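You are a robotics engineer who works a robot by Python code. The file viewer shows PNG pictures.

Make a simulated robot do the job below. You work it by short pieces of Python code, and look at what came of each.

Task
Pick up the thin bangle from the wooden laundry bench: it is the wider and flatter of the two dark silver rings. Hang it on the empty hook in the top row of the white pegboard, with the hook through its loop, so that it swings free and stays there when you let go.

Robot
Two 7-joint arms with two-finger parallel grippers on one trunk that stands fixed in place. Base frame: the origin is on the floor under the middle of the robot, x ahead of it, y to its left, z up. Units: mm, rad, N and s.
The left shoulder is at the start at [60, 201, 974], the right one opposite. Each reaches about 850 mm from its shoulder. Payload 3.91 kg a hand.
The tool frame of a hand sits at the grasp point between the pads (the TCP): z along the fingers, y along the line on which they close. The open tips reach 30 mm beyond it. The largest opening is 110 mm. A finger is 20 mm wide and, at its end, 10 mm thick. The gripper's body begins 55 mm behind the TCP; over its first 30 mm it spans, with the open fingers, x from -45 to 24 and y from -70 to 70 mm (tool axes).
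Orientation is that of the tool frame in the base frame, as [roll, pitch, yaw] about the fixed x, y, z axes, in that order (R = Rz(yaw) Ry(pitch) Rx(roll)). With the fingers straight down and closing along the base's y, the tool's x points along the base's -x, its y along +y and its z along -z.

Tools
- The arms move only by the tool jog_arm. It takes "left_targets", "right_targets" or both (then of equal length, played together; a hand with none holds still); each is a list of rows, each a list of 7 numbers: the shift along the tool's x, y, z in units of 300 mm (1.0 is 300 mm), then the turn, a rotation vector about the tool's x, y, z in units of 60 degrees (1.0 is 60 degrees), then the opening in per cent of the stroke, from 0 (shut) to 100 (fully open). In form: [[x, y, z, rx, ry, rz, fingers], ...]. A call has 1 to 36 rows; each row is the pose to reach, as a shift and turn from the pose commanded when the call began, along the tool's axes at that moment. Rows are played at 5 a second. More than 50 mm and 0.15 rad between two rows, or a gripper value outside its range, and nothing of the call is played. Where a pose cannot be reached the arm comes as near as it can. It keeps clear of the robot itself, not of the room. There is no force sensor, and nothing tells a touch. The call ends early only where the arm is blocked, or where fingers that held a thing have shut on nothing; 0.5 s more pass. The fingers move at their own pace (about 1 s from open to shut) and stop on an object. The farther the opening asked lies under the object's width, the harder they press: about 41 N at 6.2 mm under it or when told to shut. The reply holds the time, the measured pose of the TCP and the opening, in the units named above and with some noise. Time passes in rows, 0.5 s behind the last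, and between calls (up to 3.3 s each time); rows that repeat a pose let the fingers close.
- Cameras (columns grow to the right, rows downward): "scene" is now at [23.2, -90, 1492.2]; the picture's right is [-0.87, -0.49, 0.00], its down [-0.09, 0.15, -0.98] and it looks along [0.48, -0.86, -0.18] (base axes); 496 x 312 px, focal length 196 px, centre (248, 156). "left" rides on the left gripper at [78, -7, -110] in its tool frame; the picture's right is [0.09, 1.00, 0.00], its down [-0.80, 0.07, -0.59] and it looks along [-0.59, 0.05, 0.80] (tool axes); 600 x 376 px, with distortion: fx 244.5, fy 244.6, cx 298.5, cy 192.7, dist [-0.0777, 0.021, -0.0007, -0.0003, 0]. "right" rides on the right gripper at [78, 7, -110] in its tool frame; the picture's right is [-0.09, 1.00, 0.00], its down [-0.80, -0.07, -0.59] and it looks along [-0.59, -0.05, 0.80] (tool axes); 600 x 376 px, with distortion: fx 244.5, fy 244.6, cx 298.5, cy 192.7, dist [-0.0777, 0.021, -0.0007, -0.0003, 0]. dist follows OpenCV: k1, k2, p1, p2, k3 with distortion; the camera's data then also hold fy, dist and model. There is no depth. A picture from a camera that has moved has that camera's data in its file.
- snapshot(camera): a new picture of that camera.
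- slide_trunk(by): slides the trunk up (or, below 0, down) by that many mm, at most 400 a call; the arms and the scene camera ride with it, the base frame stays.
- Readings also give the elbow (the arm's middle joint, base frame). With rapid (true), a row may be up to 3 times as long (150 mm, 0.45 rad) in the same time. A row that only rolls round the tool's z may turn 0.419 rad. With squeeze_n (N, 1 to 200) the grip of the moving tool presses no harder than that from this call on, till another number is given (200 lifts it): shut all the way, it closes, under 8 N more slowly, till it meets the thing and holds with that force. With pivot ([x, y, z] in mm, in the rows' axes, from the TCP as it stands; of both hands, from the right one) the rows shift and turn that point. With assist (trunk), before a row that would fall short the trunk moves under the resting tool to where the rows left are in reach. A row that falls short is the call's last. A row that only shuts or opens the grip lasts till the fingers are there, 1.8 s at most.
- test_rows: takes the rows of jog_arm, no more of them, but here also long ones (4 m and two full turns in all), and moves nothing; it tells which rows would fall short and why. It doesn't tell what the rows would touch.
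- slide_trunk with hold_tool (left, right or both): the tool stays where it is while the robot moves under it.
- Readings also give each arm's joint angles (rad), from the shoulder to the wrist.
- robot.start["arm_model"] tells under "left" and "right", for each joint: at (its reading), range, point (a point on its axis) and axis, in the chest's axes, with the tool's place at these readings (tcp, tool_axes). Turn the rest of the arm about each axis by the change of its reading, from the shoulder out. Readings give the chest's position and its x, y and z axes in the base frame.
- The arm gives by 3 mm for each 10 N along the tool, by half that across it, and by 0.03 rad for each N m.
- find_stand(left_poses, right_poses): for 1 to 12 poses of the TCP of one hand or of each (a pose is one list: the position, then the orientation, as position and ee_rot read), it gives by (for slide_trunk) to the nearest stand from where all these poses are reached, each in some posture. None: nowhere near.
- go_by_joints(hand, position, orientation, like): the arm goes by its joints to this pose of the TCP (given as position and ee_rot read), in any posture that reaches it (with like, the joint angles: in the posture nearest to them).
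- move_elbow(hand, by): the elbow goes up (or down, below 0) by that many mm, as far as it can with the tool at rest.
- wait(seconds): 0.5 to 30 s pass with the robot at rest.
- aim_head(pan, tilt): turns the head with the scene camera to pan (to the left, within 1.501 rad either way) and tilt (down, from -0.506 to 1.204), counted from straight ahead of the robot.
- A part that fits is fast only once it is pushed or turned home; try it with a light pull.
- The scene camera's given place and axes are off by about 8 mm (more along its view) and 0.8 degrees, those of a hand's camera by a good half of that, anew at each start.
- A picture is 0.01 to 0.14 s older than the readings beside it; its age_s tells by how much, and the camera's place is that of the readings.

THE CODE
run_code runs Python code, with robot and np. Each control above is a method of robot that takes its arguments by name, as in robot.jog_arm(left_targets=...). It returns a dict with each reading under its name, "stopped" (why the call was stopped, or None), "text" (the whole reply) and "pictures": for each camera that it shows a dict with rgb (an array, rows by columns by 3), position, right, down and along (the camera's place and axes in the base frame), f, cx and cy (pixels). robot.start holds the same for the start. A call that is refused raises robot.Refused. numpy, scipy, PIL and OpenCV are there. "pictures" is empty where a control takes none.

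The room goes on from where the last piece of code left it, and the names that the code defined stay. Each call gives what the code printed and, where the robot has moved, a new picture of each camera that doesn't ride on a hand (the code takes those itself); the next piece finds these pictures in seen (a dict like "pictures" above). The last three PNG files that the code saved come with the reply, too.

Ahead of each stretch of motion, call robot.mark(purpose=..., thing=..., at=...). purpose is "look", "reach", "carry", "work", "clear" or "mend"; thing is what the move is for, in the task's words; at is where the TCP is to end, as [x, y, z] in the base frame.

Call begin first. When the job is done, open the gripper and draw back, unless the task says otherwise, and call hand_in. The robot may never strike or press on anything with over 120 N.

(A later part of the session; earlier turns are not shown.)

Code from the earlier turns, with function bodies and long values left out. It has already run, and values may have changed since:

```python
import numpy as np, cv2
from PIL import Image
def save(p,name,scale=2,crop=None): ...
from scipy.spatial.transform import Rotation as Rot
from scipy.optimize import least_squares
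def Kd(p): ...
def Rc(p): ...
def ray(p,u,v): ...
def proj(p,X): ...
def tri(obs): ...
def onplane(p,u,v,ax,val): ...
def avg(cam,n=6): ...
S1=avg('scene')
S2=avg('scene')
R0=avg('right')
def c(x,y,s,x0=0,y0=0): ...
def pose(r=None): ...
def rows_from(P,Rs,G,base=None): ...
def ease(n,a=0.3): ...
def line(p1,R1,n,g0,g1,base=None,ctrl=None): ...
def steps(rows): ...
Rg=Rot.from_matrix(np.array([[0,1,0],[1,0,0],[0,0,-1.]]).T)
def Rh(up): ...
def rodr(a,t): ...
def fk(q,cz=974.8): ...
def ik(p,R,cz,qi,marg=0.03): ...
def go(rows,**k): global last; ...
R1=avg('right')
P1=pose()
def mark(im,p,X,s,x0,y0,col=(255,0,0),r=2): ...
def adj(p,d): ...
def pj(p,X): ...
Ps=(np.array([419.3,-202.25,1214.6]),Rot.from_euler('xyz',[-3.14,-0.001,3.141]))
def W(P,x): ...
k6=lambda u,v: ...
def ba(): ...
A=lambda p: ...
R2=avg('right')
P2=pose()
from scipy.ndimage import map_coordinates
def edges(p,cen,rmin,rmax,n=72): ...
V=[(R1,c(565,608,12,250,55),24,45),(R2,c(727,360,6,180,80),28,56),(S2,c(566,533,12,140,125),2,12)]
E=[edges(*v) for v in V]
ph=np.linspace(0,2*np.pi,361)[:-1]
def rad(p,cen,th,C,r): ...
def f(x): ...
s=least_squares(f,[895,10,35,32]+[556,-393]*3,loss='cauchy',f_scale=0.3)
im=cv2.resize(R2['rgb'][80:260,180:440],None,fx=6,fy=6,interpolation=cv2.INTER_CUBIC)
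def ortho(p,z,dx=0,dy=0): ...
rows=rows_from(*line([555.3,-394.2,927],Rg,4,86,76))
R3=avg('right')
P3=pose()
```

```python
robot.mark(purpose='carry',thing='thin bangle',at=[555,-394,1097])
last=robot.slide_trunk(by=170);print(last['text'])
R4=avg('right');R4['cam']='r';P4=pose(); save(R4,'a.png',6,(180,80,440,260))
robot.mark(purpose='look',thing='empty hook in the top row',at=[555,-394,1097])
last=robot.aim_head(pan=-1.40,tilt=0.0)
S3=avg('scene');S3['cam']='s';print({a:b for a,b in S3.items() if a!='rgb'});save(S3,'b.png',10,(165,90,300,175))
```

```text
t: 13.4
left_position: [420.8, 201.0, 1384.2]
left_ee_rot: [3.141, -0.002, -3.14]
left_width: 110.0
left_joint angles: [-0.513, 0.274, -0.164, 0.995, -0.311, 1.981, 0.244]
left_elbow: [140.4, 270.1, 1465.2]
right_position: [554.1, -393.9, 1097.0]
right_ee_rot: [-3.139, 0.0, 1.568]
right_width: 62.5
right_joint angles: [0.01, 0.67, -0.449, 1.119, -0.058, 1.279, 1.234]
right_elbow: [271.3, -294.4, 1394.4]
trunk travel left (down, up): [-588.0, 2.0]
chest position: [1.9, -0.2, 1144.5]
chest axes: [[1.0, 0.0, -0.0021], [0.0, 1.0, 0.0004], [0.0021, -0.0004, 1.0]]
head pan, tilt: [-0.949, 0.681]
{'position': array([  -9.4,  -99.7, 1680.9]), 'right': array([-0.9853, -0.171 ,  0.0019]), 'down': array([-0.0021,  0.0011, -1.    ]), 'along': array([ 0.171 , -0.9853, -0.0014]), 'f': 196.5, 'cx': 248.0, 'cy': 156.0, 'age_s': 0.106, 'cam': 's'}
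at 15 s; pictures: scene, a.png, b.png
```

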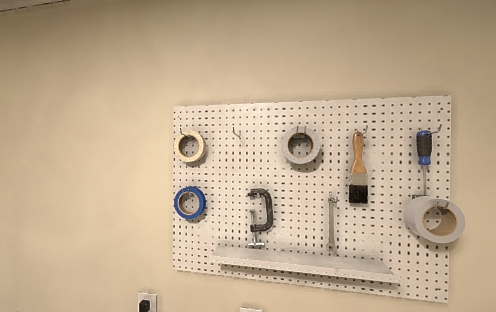

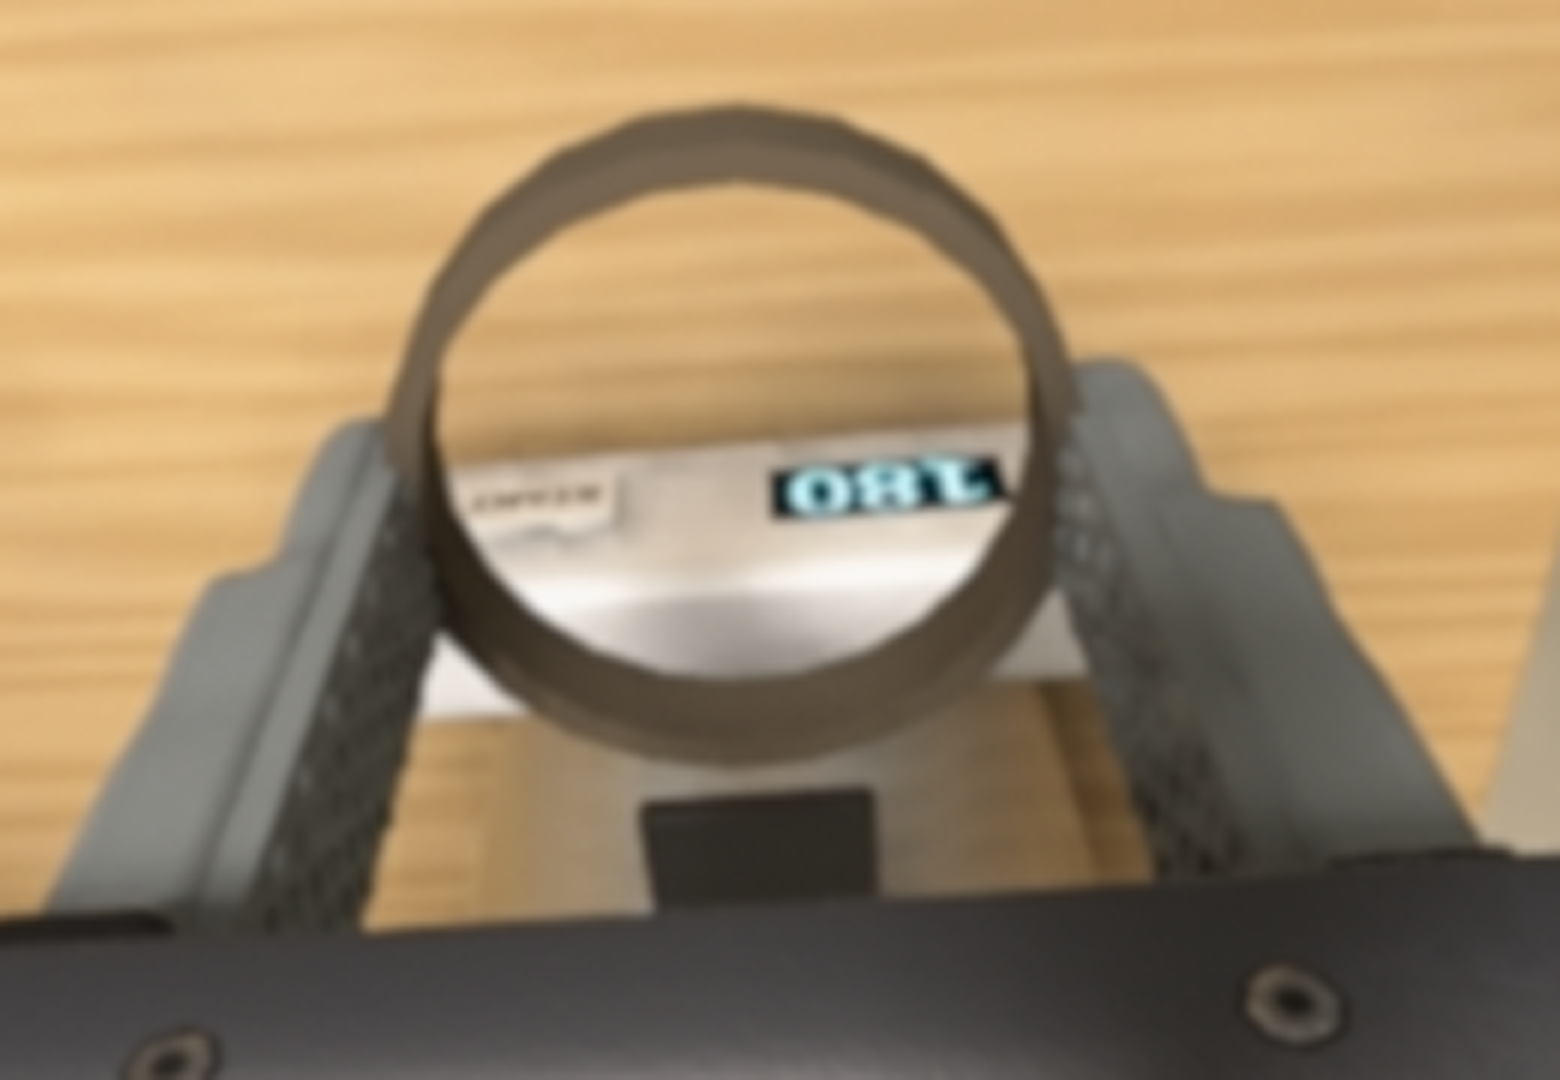

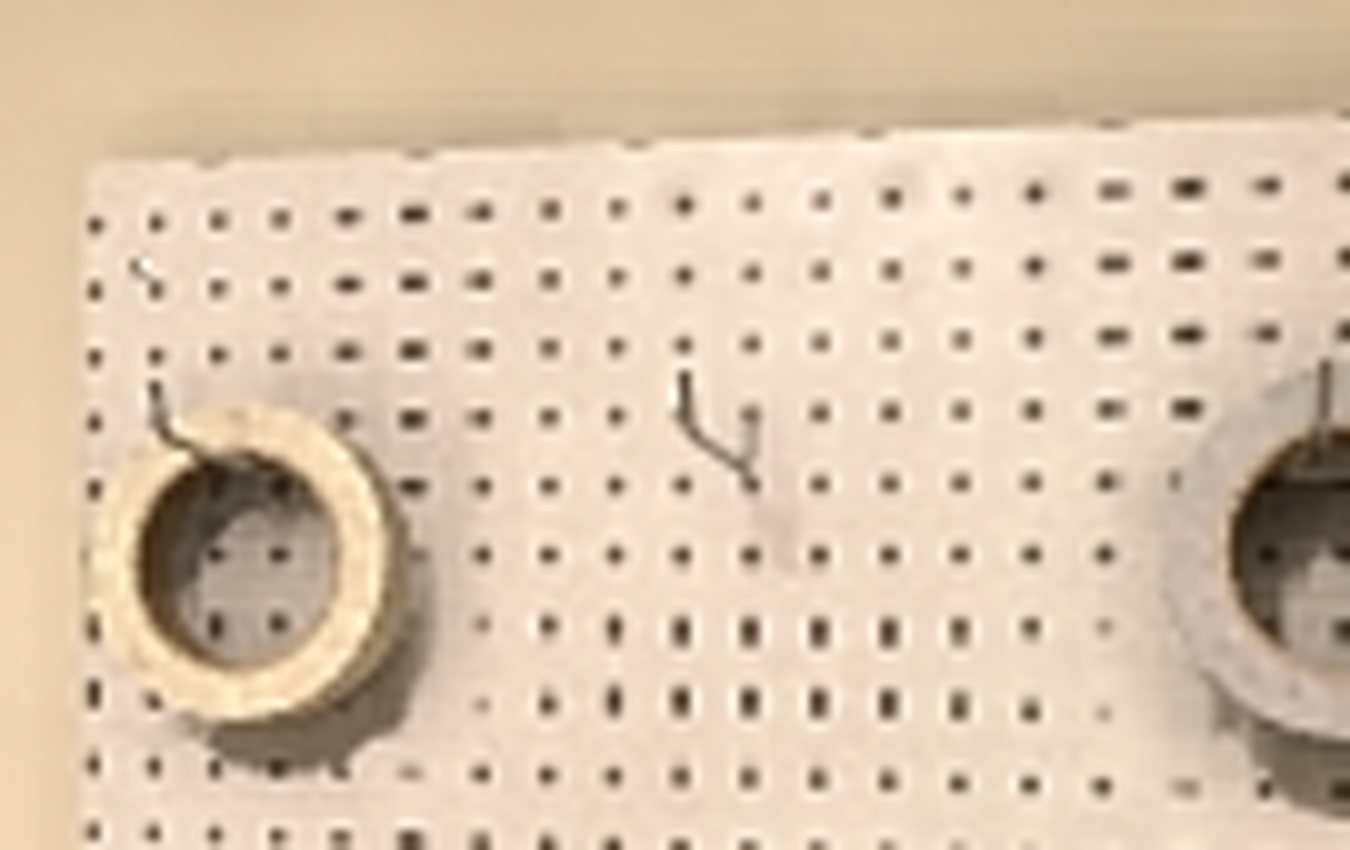

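```python
print(last['right_width'])
R5=avg('right');R5['cam']='r';P5=pose()
def intool(p,P):
    q=A(p);Ri=P[1].inv();q['position']=Ri.apply(q['position']-P[0])
    for k in('right','down','along'):q[k]=Ri.apply(q[k])
    return q
def circ(C,Rr,r,z): return C+Rr.apply(np.stack([r*np.cos(ph),r*np.sin(ph),0*ph+z],1))
def fitring(p,P,name=None,cen=c(735,435,6,180,80),ro=33.9,ri=30.0,h=10.6):
    q=intool(p,P);th,o,i_=edges(p,cen,30,66)
    def rd(X):
        uv=pj(q,X)-cen;return np.interp(th,np.arctan2(uv[:,1],uv[:,0]),np.hypot(*uv.T),period=2*np.pi)
    w=(np.abs(np.sin(th))>0.5)|((th>3.3)&(th<6.0))
    def f(x):
        Rr=Rot.from_rotvec([x[3],x[4],0])
        return np.r_[(np.maximum(rd(circ(x[:3],Rr,ro,h/2)),rd(circ(x[:3],Rr,ro,-h/2)))-o)*w,np.minimum(rd(circ(x[:3],Rr,ri,h/2)),rd(circ(x[:3],Rr,ri,-h/2)))-i_]
    s=least_squares(f,[2,0,26,0,0],loss='soft_l1',f_scale=.4,x_scale=[1,1,1,.03,.03]);s=least_squares(f,s.x,loss='cauchy',f_scale=.4,x_scale=[1,1,1,.03,.03])
    print('ring in tool',s.x[:3].round(1),np.degrees(s.x[3:]).round(1),np.median(abs(s.fun)).round(2))
    if name:
        im=cv2.resize(p['rgb'][80:260,180:440],None,fx=6,fy=6,interpolation=cv2.INTER_CUBIC);Rr=Rot.from_rotvec([s.x[3],s.x[4],0])
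        for z,col in((h/2,(255,0,0)),(-h/2,(0,255,0))):
            for r_ in(ro,ri):mark(im,q,circ(s.x[:3],Rr,r_,z)[::6],6,180,80,col,1)
        Image.fromarray(im).save(name)
    return s.x
fitring(R3,P3);fitring(R4,P4);xr=fitring(R5,P5,'a.png')
k1=lambda u,v:c(u,v,10,165,45);k3=lambda u,v:c(u,v,10,165,90)
for nm,a,b in(('tip',(685,275),(685,372)),('bend',(694,345),(692,432)),('root',(748,440),(748,474)),('hole',(685,184),(683,205)),('hole2',(1036,156),(1034,193)),('hole3',(97,231),(95,223)),('hole4',(752,531),(750,555))):
    print(nm,tri([(A(S1),*k1(*a)),(A(S3),*k3(*b))]))
```

```text
62.5
ring in tool [-0.  -0.5 25.9] [3.1 3.5] 0.43
ring in tool [ 3.3 -1.6 26.5] [-0.  -0.5] 0.17
ring in tool [ 5.2 -0.5 25.3] [ 0.1 -0.5] 0.17
tip (array([ 141.2082567 , -683.63317444, 1762.78773836]), [array([0.1, 0. ]), array([-0.1, -0. ])])
bend (array([ 141.35636306, -694.76879832, 1745.4848356 ]), [array([0., 0.]), array([-0., -0.])])
root (array([ 138.86663203, -763.1342363 , 1738.17428825]), [array([0.1, 0. ]), array([-0.1, -0. ])])
hole (array([ 166.34210468, -777.95874933, 1835.78817697]), [array([0., 0.]), array([-0., -0.])])
hole2 (array([  41.035266  , -777.25083064, 1835.89185066]), [array([0., 0.]), array([-0., -0.])])
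hole3 (array([ 397.99345484, -782.62351991, 1837.16420307]), [array([0., 0.]), array([-0., -0.])])
hole4 (array([ 140.66910502, -777.029944  , 1710.60354546]), [array([ 0., -0.]), array([-0., -0.])])
at 15 s; pictures: a.png
```

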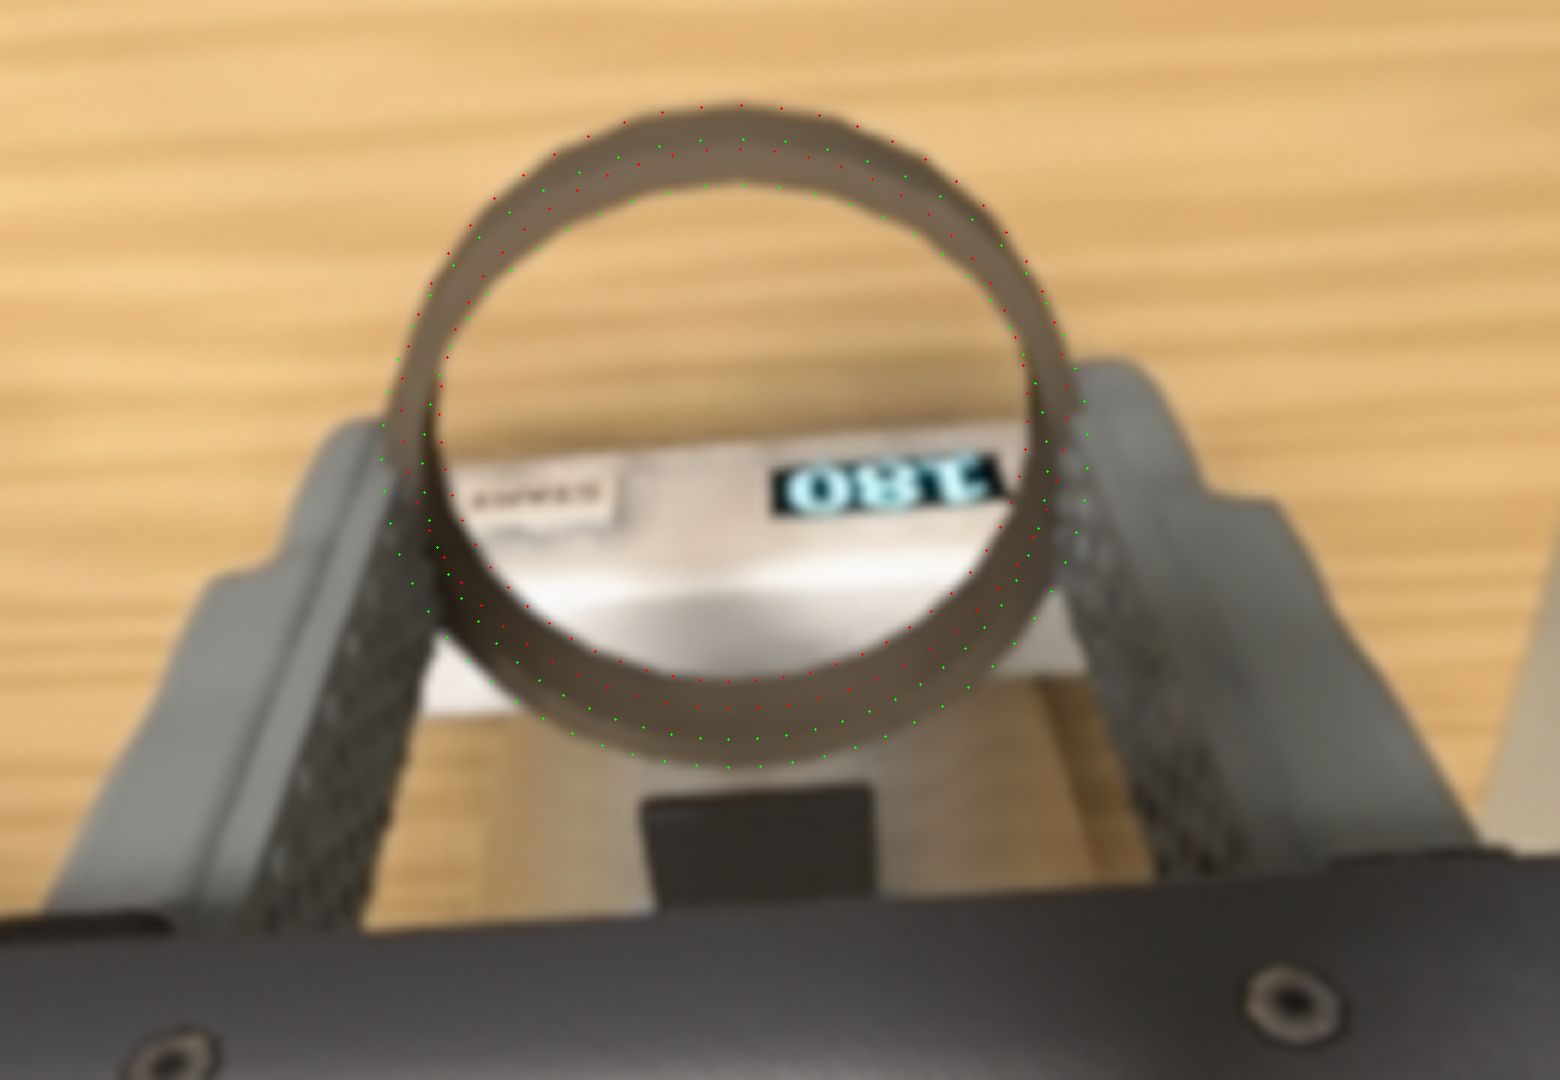

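```python
for p,P in((R0,Ps),(R1,P1),(R2,P2),(R5,P5)):print(intool(p,P)['position'].round(1))
CT=intool(R5,P5);CT['position']=np.mean([intool(p,P)['position'] for p,P in((R0,Ps),(R1,P1),(R2,P2),(R5,P5))],0)
def intool(p,P=None):
    q=dict(CT);q['rgb']=p['rgb'];return q
xr=fitring(R5,None);fitring(R4,None)
RH=Rh(15)
tcp_for=lambda C,R=RH:np.array(C,float)-R.apply(xr[:3])
goal=tcp_for([141,-635,1755]);print(goal)
path=line(goal,RH,26,0,0,ctrl=[320,-490,1510]);rows=rows_from(*path);print(steps(rows))
q=np.array(last['right_joint angles'])
for p,R in list(zip(path[0],path[1]))[1::2]:
    q,e=ik(p,R,1144.5,q);print(p.round(),q.round(2),round(e,1),fk(q,1144.5)[2][3].round())
ext=rows_from([tcp_for([141,-690,1752]),tcp_for([141,-730,1718])],[RH]*2,[0,0])
print(robot.test_rows(right_targets=rows+ext)['text'])
```

```text
[  72.9    3.5 -103.3]
[  74.3    3.8 -104.1]
[  73.7    2.  -103.3]
[  75.2    4.1 -103.9]
ring in tool [ 4.  -1.2 25.6] [ 0.1 -0.5] 0.17
ring in tool [ 4.  -1.2 25.6] [ 0.1 -0.5] 0.18
[ 142.21900726 -609.26604968 1752.26427008]
(np.float64(46.77567445226794), 0.09604773024782015)
[ 549. -396. 1106.] [-0.    0.66 -0.46  1.12 -0.08  1.29  1.24] 0.0 [ 266. -292. 1397.]
[ 528. -405. 1142.] [-0.08  0.57 -0.51  1.17 -0.16  1.31  1.27] 0.0 [ 241. -285. 1418.]
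[ 491. -421. 1207.] [-0.23  0.43 -0.59  1.23 -0.34  1.38  1.31] 0.0 [ 196. -277. 1445.]
[ 445. -441. 1284.] [-0.42  0.27 -0.68  1.25 -0.59  1.49  1.34] 0.0 [ 143. -278. 1463.]
[ 400. -463. 1360.] [-0.63  0.14 -0.75  1.24 -0.88  1.62  1.33] 0.0 [  98. -290. 1469.]
[ 355. -485. 1433.] [-0.83  0.02 -0.79  1.2  -1.2   1.76  1.26] 0.0 [  64. -312. 1464.]
[ 312. -507. 1501.] [-0.88 -0.08 -0.65  1.15 -1.53  1.85  1.12] 0.0 [  42. -337. 1454.]
[ 271. -530. 1566.] [-0.7  -0.14 -0.39  1.1  -1.78  1.81  0.95] 0.0 [  24. -344. 1449.]
[ 230. -554. 1628.] [-0.38 -0.18 -0.11  1.03 -1.9   1.64  0.82] 0.0 [   3. -337. 1449.]
[ 192. -577. 1683.] [-0.18 -0.22 -0.    0.95 -1.94  1.41  0.73] 0.0 [ -14. -327. 1450.]
[ 162. -596. 1725.] [-0.11 -0.24 -0.02  0.87 -1.96  1.21  0.68] 0.0 [ -21. -322. 1450.]
[ 146. -607. 1747.] [-0.1  -0.25 -0.06  0.82 -1.96  1.09  0.65] 0.0 [ -23. -321. 1450.]
[ 142. -609. 1752.] [-0.1  -0.25 -0.07  0.8  -1.96  1.06  0.65] 0.0 [ -23. -322. 1450.]
every row is in reach
at 15 s; pictures: scene
```

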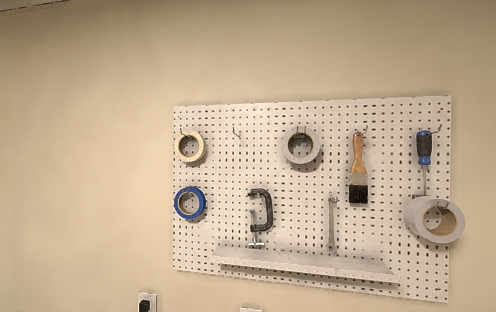

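```python
robot.mark(purpose='carry',thing='thin bangle',at=[float(x) for x in goal.round()])
go(rows)
R6=avg('right');R6['cam']='r';P6=pose(); save(R6,'r6.png',2); save(R6,'a.png',6,(180,80,440,260))
S4=avg('scene');S4['cam']='s';save(S4,'b.png',6,(120,80,320,210))
```

```text
{'stopped': None, 't': 20.6, 'right_position': [138.9, -608.4, 1750.7], 'right_ee_rot': [0.023, 1.31, -1.554], 'right_width': 62.4, 'right_joint angles': [-0.672, -0.281, -0.234, 0.812, -2.302, 1.215, 0.552], 'right_elbow': [-15.4, -366.2, 1428.0], 'chest position': [1.3, -0.0, 1144.3]}
at 21 s; pictures: scene, r6.png, a.png, b.png
```

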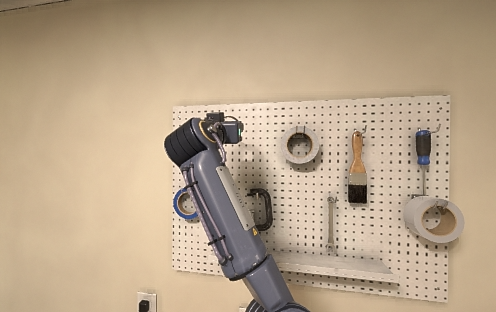

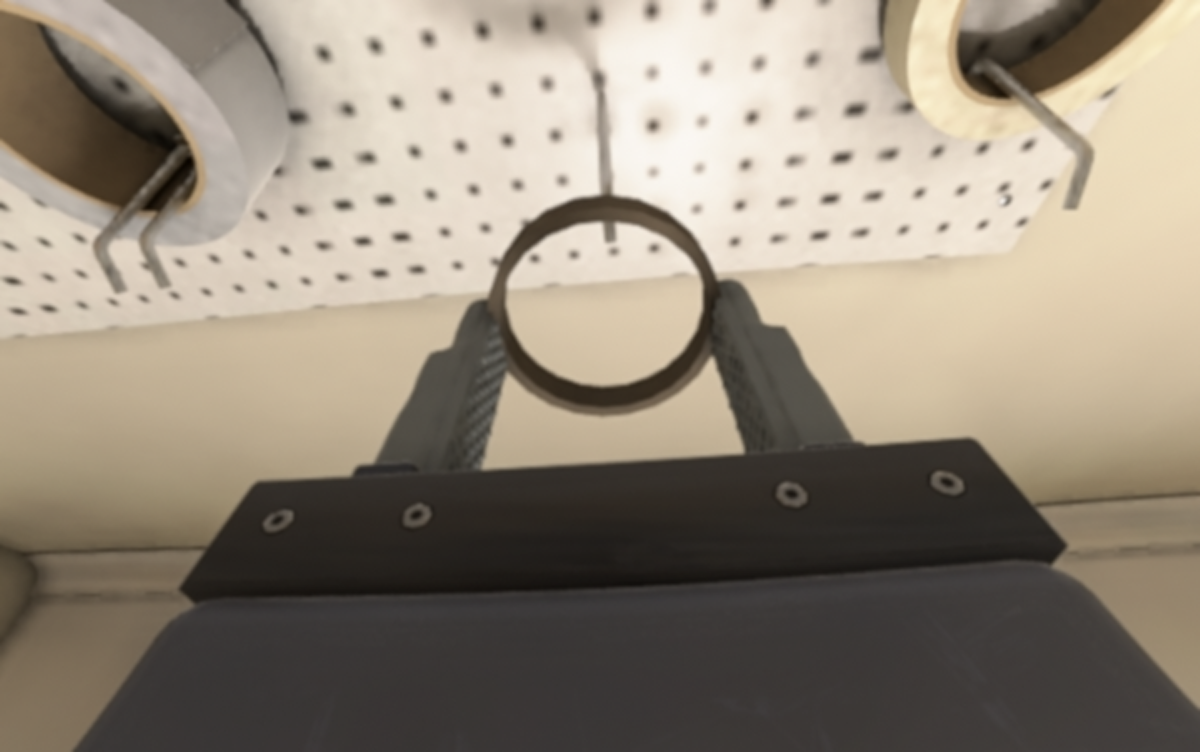

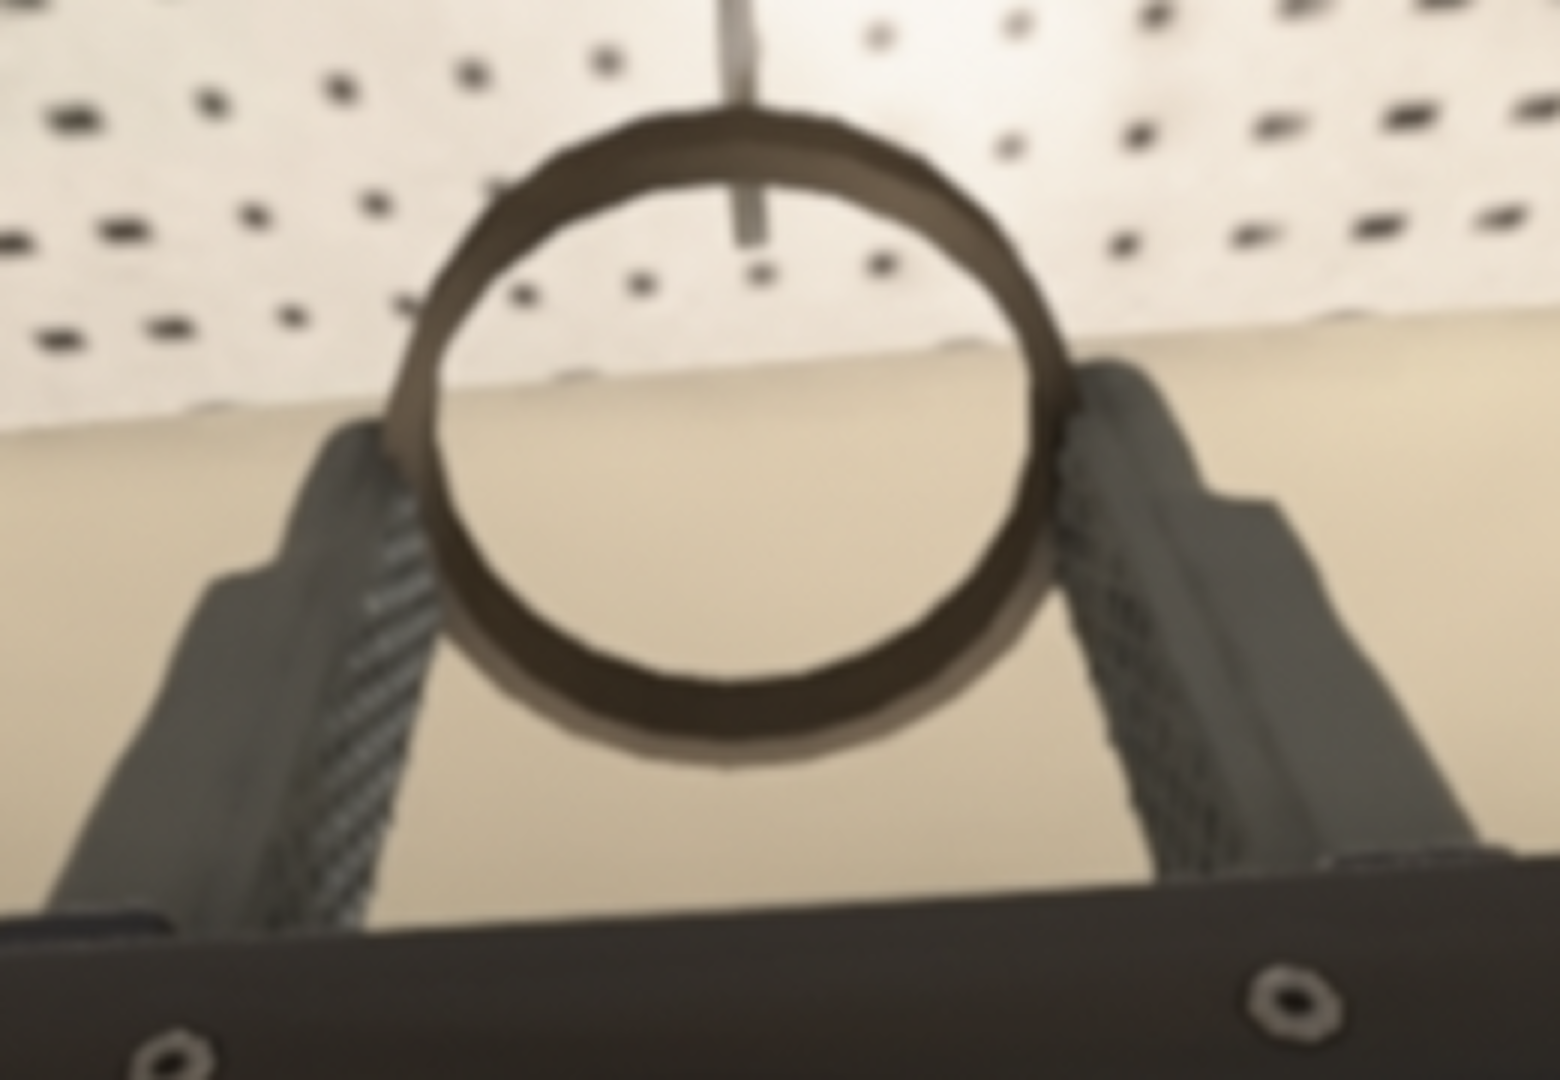

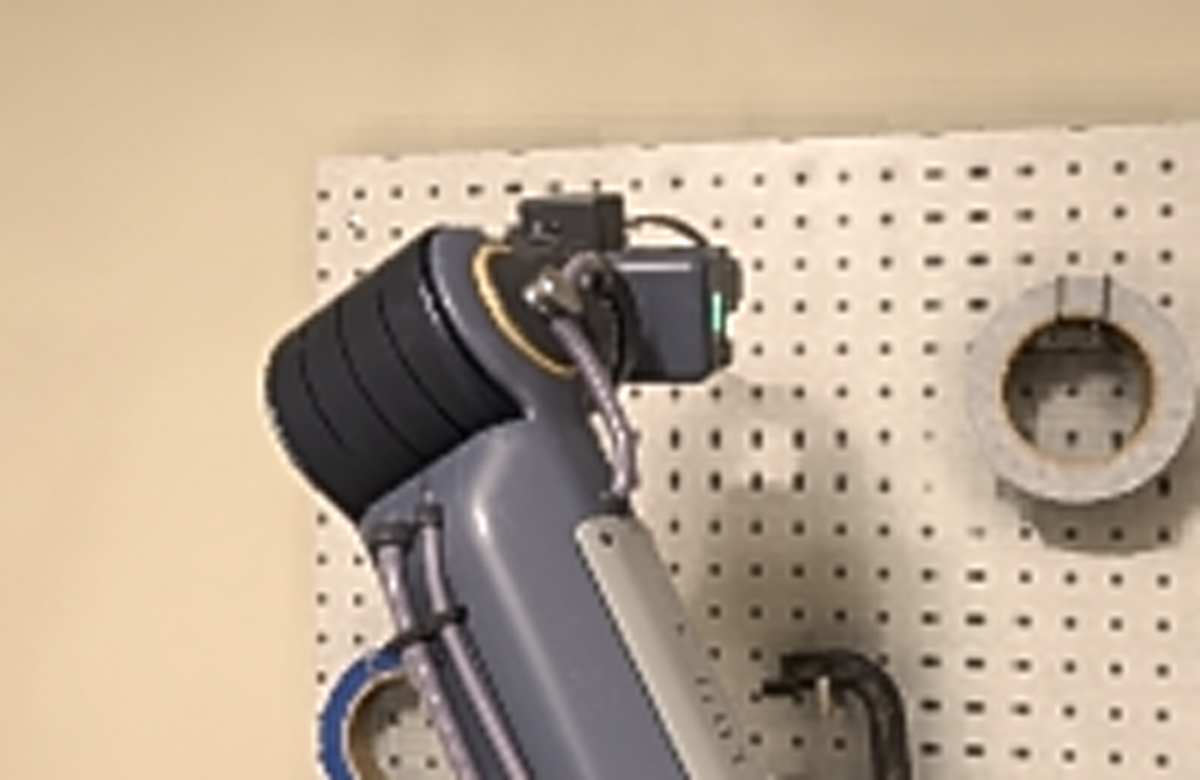

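```python
save(R6,'a.png',8,(230,0,380,140))
q6=A(R6)
print('tip',tri([(A(S1),*k1(685,275)),(A(S3),*k3(685,372)),(q6,*c(751,246,6,180,80))]))
print('tip2',tri([(A(S1),*k1(157,315)),(A(S3),*k3(155,383)),(q6,*c(1071,208,2))]))
print('bend2',tri([(A(S1),*k1(165,372)),(A(S3),*k3(165,436)),(q6,*c(1087,153,2))]))
holes={(0,4):c(761,273,6,180,80),(1,4):c(882,264,6,180,80),(-1,4):c(642,284,6,180,80),(-4,4):c(292,317,6,180,80),(3,4):c(1124,245,6,180,80),(0,-1):c(594,16,2),(1,-1):c(652,11,2),(-1,-1):c(538,23,2),(-4,-1):c(375,46,2),(3,0):c(759,63,2),(1,0):c(652,73,2),(-1,0):c(547,84,2),(-4,0):c(396,103,2),(1,1):c(653,126,2),(-1,1):c(555,135,2)}
def f(x):return np.concatenate([pj(q6,[x[0]+25.4*i,x[1],x[2]+25.4*j])-uv for (i,j),uv in holes.items()])
s=least_squares(f,[140,-778,1736]);print('root hole',s.x.round(1),s.fun.round(1))
H=s.x
for nm,uv in(('tip2',(1071,208)),('bend2',(1087,153)),('mid',(1030,103)),('root2',(985,65))):print(nm,onplane(q6,*c(*uv,2),0,H[0]+7*25.4).round(1))
for nm,uv in(('tip3',(166,286)),('bend3',(146,238))):print(nm,onplane(q6,*c(*uv,2),0,H[0]-8*25.4).round(1))
for nm,uv in(('tip4',(120,291)),('bend4',(99,245)),('root4',(186,149))):print(nm,onplane(q6,*c(*uv,2),0,H[0]-9*25.4).round(1))
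print(fitring(R6,None),W(P6,xr[:3]))
```

```text
tip (array([ 139.77000369, -680.77640412, 1761.64536045]), [array([ 0.3, -0. ]), array([0.1, 0.2]), array([1.8, 0.8])])
tip2 (array([ 318.46002392, -685.86972077, 1763.07659626]), [array([ 0.2, -0.2]), array([ 0.2, -0.2]), array([ 2.7, -1.6])])
bend2 (array([ 321.09274621, -696.67920269, 1747.56877282]), [array([0.3, 0.1]), array([ 0.1, -0.4]), array([ 2.8, -1.1])])
root hole [ 138.6 -783.9 1739. ] [ 0.2  0.2  0.1  0.   0.1  0.1  0.2  0.1  0.1 -0.   0.1  0.4 -0.3 -0.1
 -0.1  0.2 -0.1 -0.2 -0.2  0.   0.1 -0.3  0.1 -0.2 -0.  -0.2 -0.1 -0.2
  0.1  0.1]
tip2 [ 316.4 -685.2 1763.8]
bend2 [ 316.4 -693.8 1746.6]
mid [ 316.4 -732.  1744.1]
root2 [ 316.4 -769.2 1741.9]
tip3 [ -64.6 -696.4 1770.8]
bend3 [ -64.6 -706.4 1751.9]
tip4 [ -90.  -697.2 1771.4]
bend4 [ -90.  -707.2 1753. ]
root4 [ -90.  -788.9 1748.6]
ring in tool [ 4.  -1.3 25.8] [-0.  -0.7] 0.21
[ 3.96544612e+00 -1.25355074e+00  2.57633304e+01 -4.93325724e-04
 -1.20498178e-02] [ 137.52532019 -634.12977954 1753.40094357]
at 21 s; pictures: a.png
```

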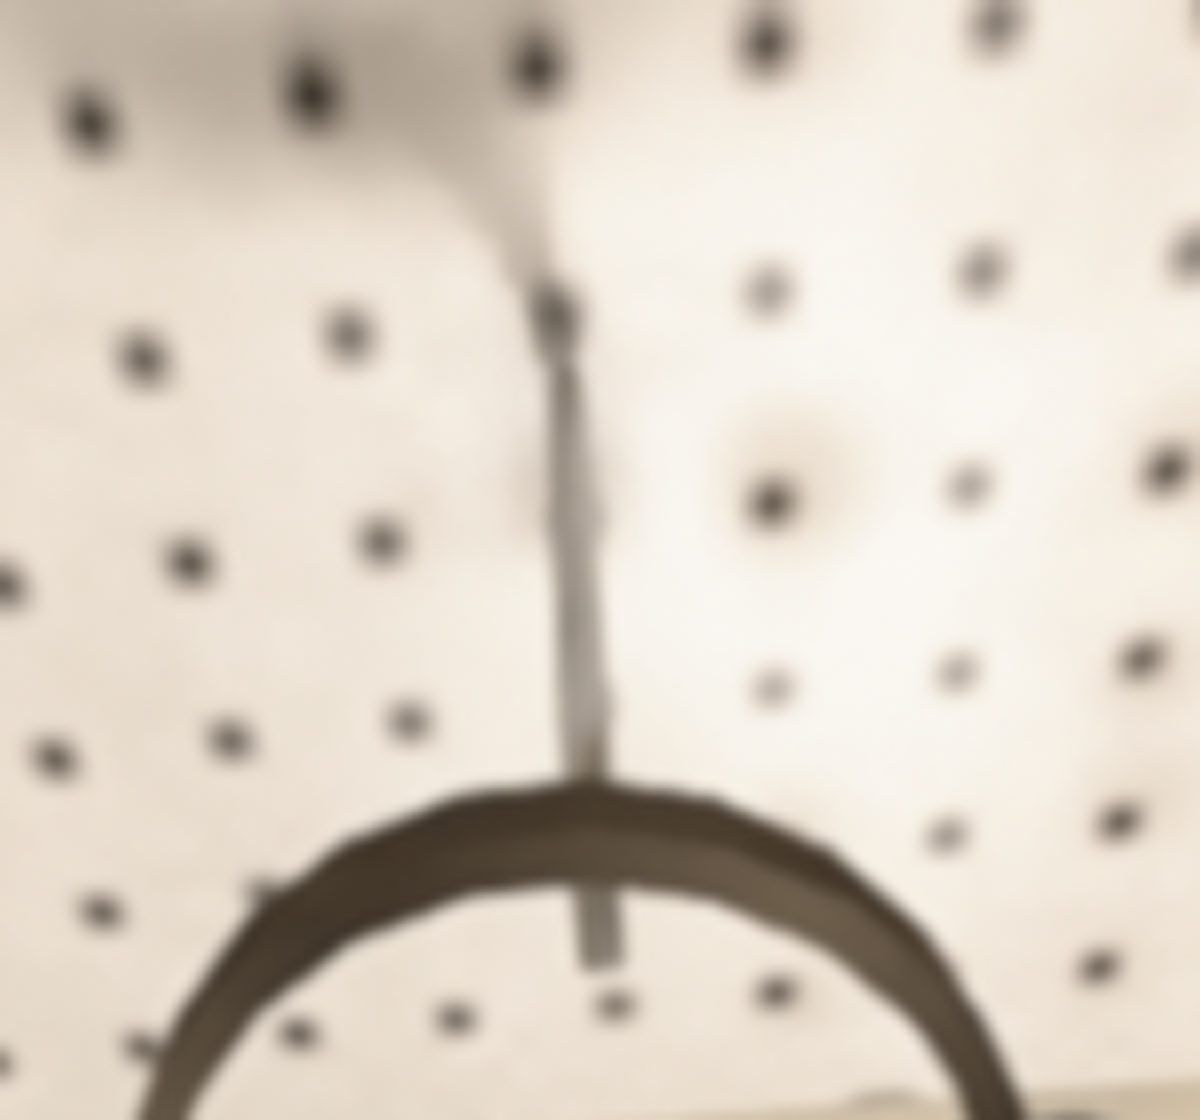

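```python
RH2=Rh(11)
goal=tcp_for([138.6,-735,1722],RH2);print(goal)
ctrl=tcp_for([138.6,-735,1765],RH2)
path=line(goal,RH2,11,0,0,ctrl=ctrl);rows=rows_from(*path);print(steps(rows))
t=robot.test_rows(right_targets=rows)['text'];print(t)
if t.startswith('every'):
    robot.mark(purpose='carry',thing='thin bangle onto the empty hook',at=[float(x) for x in goal.round()])
    go(rows)
    R7=avg('right');R7['cam']='r';P7=pose(); save(R7,'r7.png',2); save(R7,'a.png',6,(180,80,440,260))
    fitring(R7,None);print(W(P7,xr[:3]))
```

```text
[ 139.81900726 -709.13790142 1721.06604382]
(np.float64(19.094130824602406), 0.008575974687798001)
every row is in reach
{'stopped': None, 't': 23.7, 'right_position': [139.0, -709.5, 1721.4], 'right_ee_rot': [0.011, 1.376, -1.558], 'right_width': 62.4, 'right_joint angles': [-0.855, -0.236, -0.822, 0.579, -1.951, 0.942, 0.536], 'right_elbow': [9.4, -369.5, 1431.8], 'chest position': [1.4, -0.2, 1144.0]}
ring in tool [ 3.9 -1.2 26.1] [ 0. -1.] 0.18
[ 137.83068657 -735.36177918 1722.40373284]
at 24 s; pictures: scene, r7.png, a.png
```

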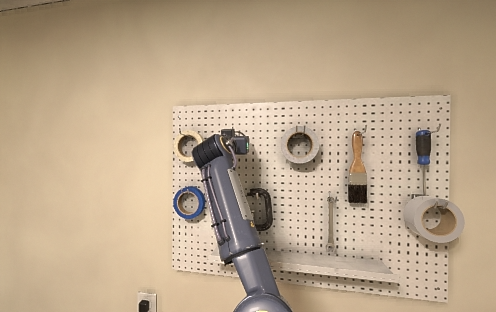

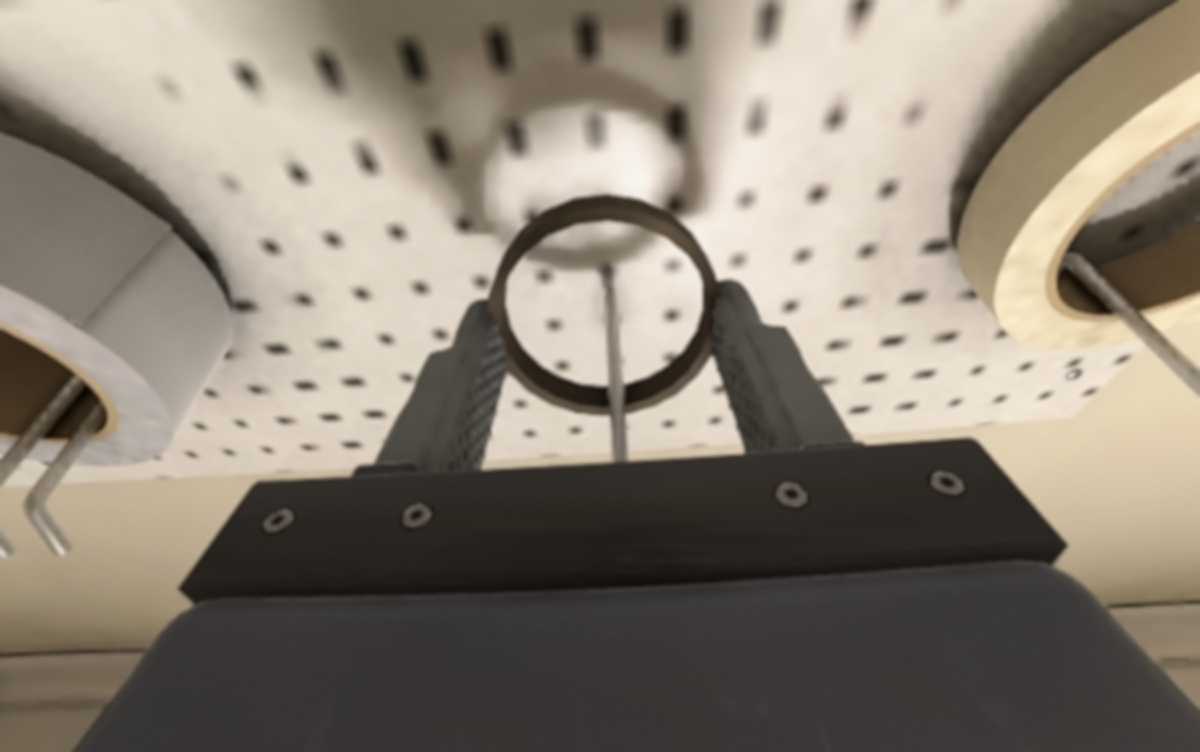

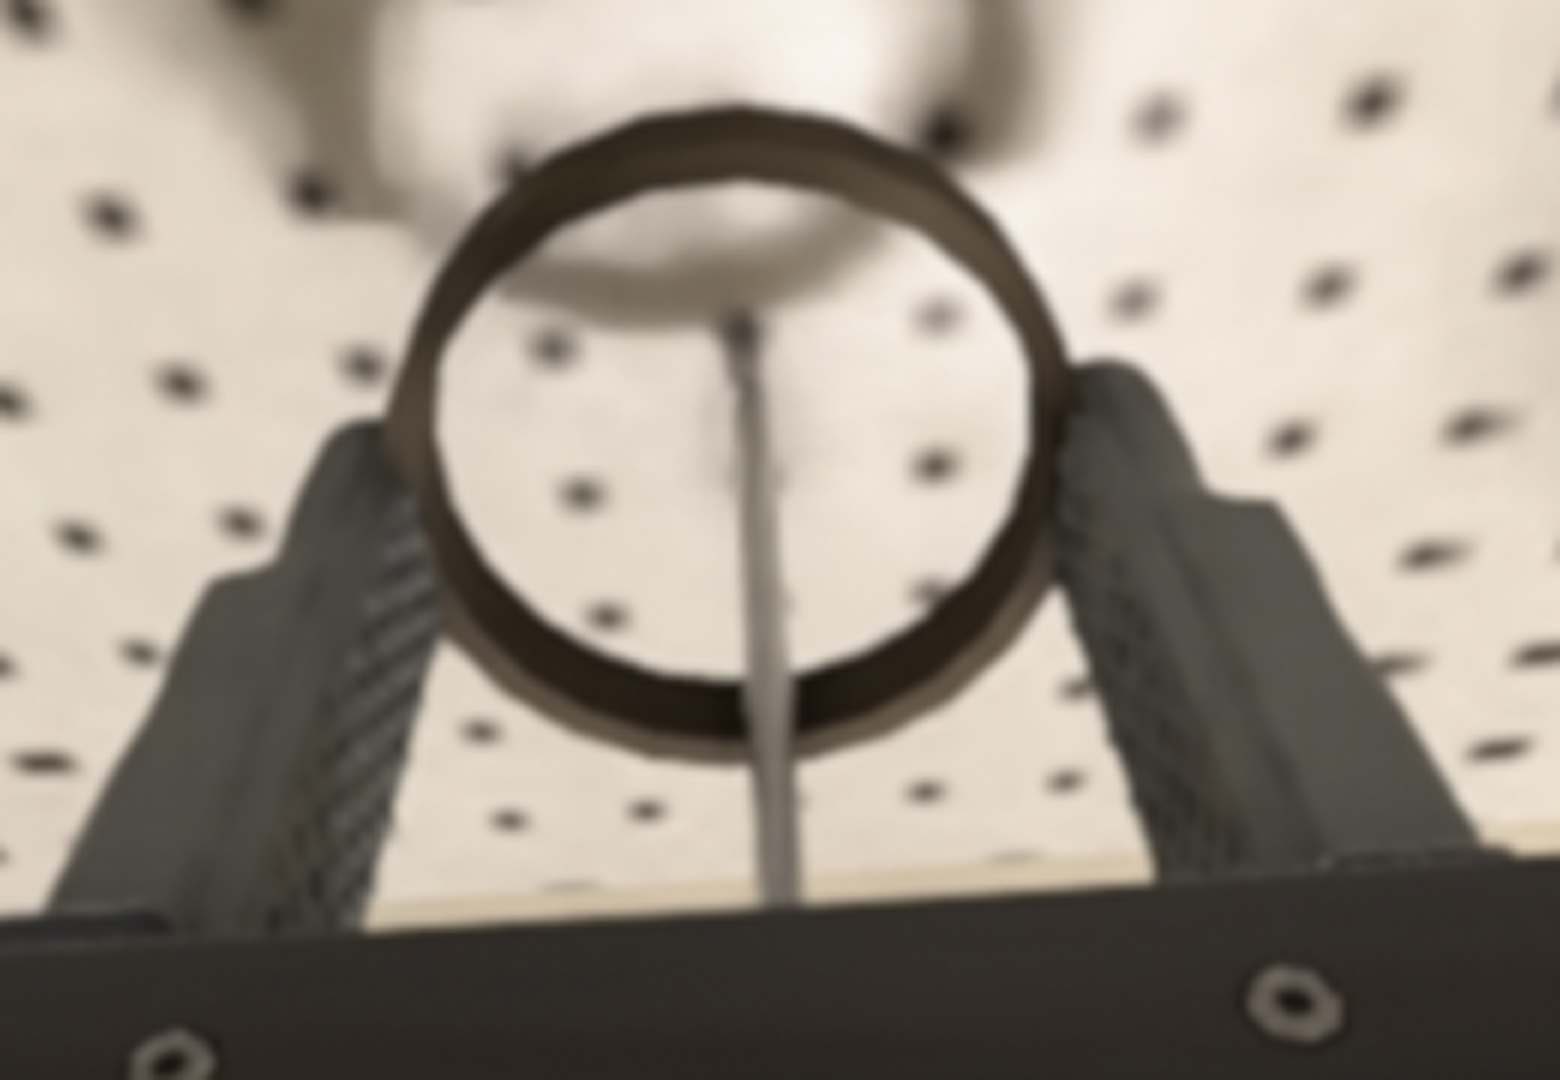

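```python
end=[200,-550,1610]
rows=[[0,0,0,0,0,0,88.]]+rows_from(*line(end,RH2,11,88,88,ctrl=[139,-570,1695]));print(steps(rows))
t=robot.test_rows(right_targets=rows)['text'];print(t)
if t.startswith('every'):
    robot.mark(purpose='clear',thing='thin bangle',at=end)
    go(rows)
    R8=avg('right');R8['cam']='r'; save(R8,'r8.png',2)
    S5=avg('scene');S5['cam']='s';save(S5,'b.png',8,(165,90,330,200))
```

```text
(np.float64(29.149428582304527), 0.0005012333851673611)
every row is in reach
{'stopped': None, 't': 26.9, 'right_position': [199.5, -549.4, 1609.5], 'right_ee_rot': [-0.007, 1.379, -1.573], 'right_width': 97.2, 'right_joint angles': [-0.508, -0.443, -0.188, 1.524, -2.269, 1.548, 1.012], 'right_elbow': [-63.9, -371.4, 1406.8], 'chest position': [1.3, -0.0, 1143.9]}
at 27 s; pictures: scene, r8.png, b.png
```

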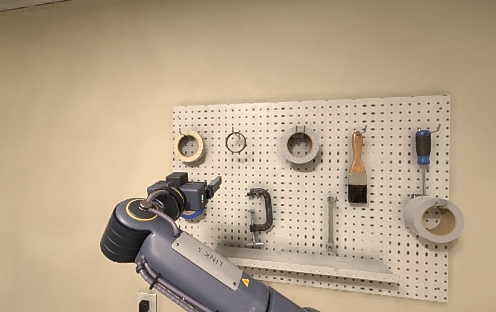

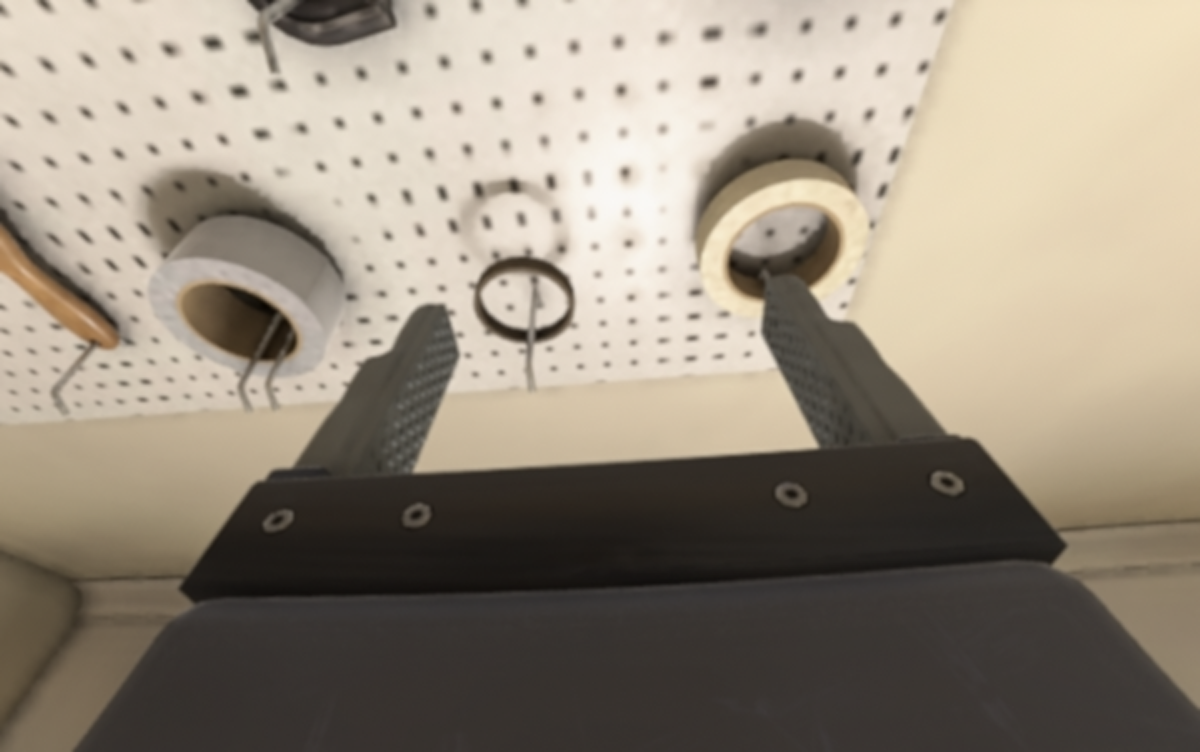

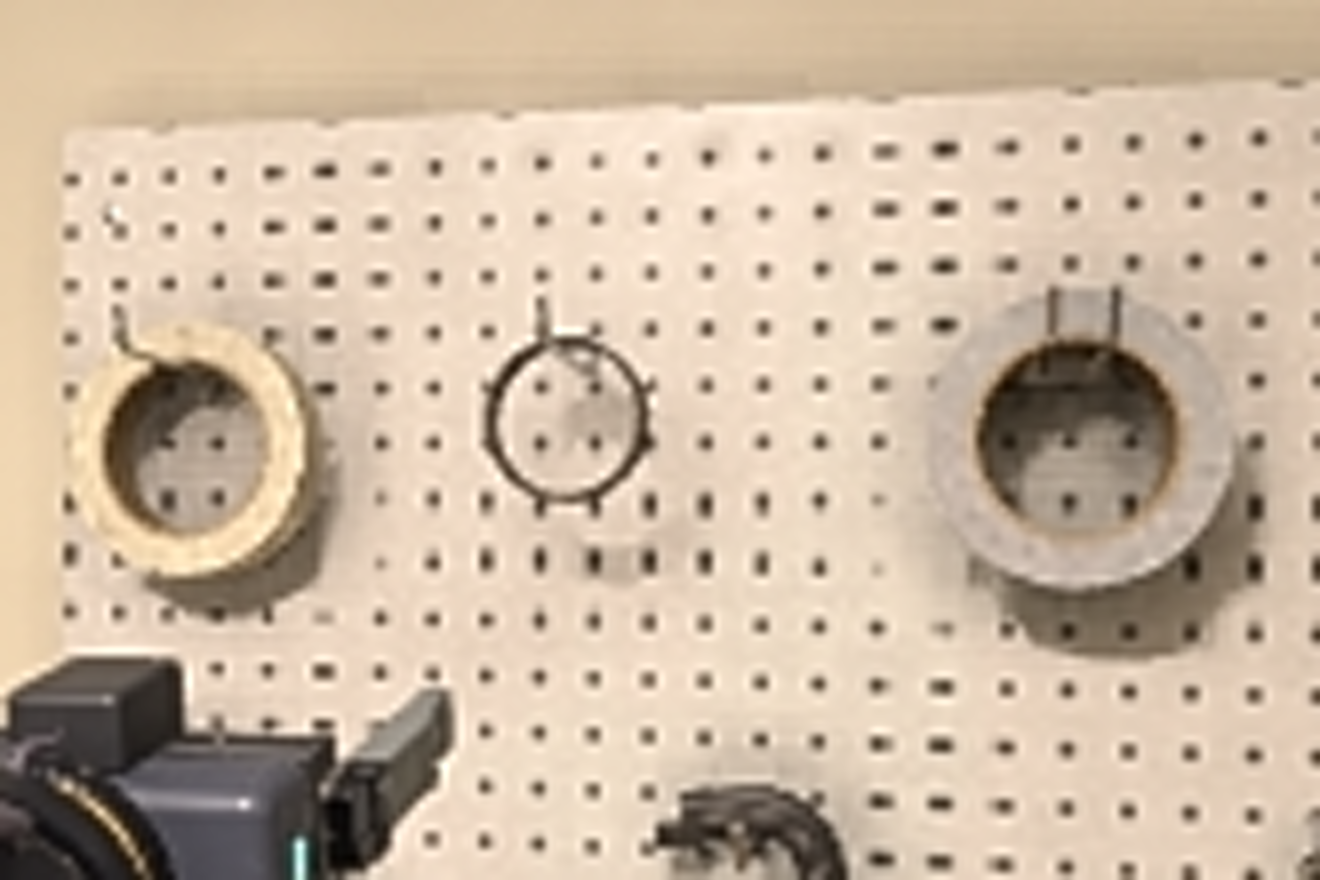

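```python
last=robot.wait(seconds=2)
R9=avg('right');save(np.hstack([R8['rgb'][100:210,210:320],R9['rgb'][100:210,210:320]]),'a.png',6)
```

```text
at 29 s; pictures: scene, a.png
```

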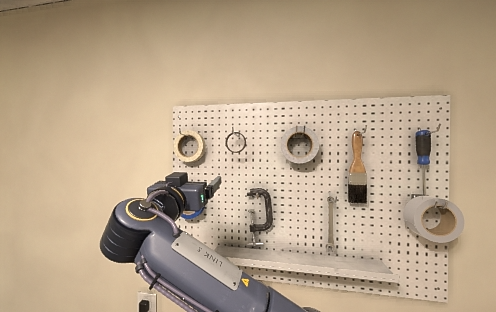

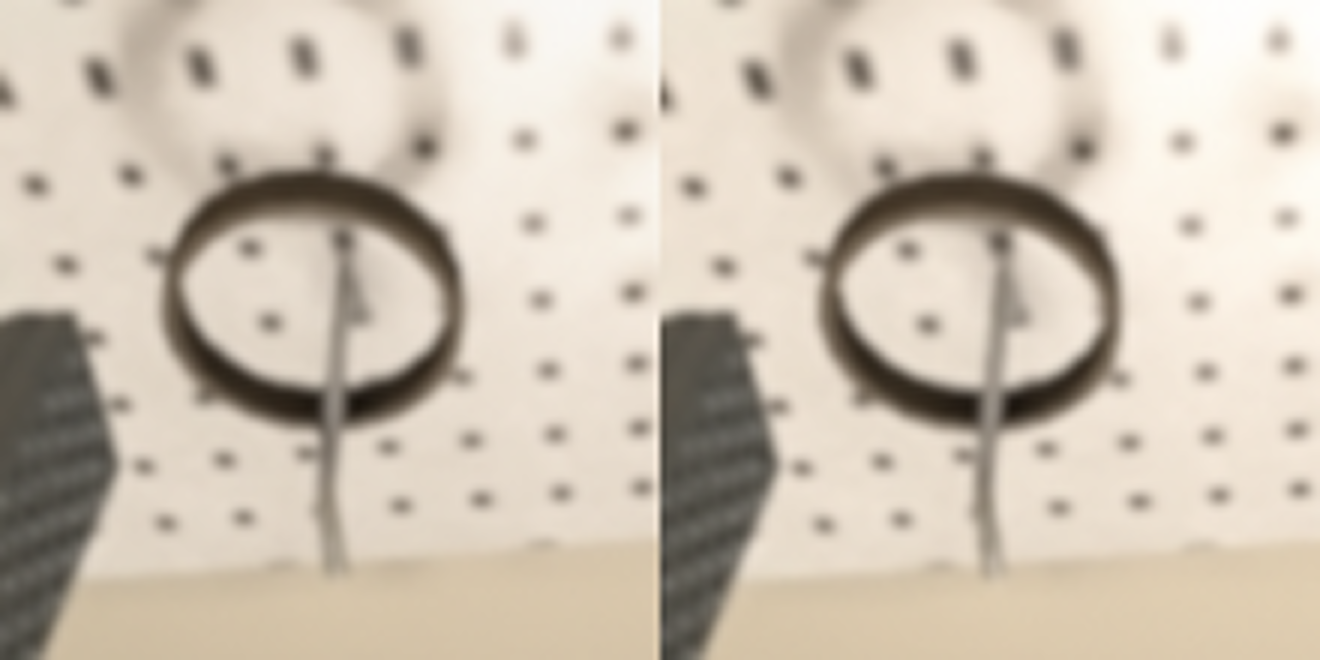

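Request:
hand_in()

```text
Handed in.
```

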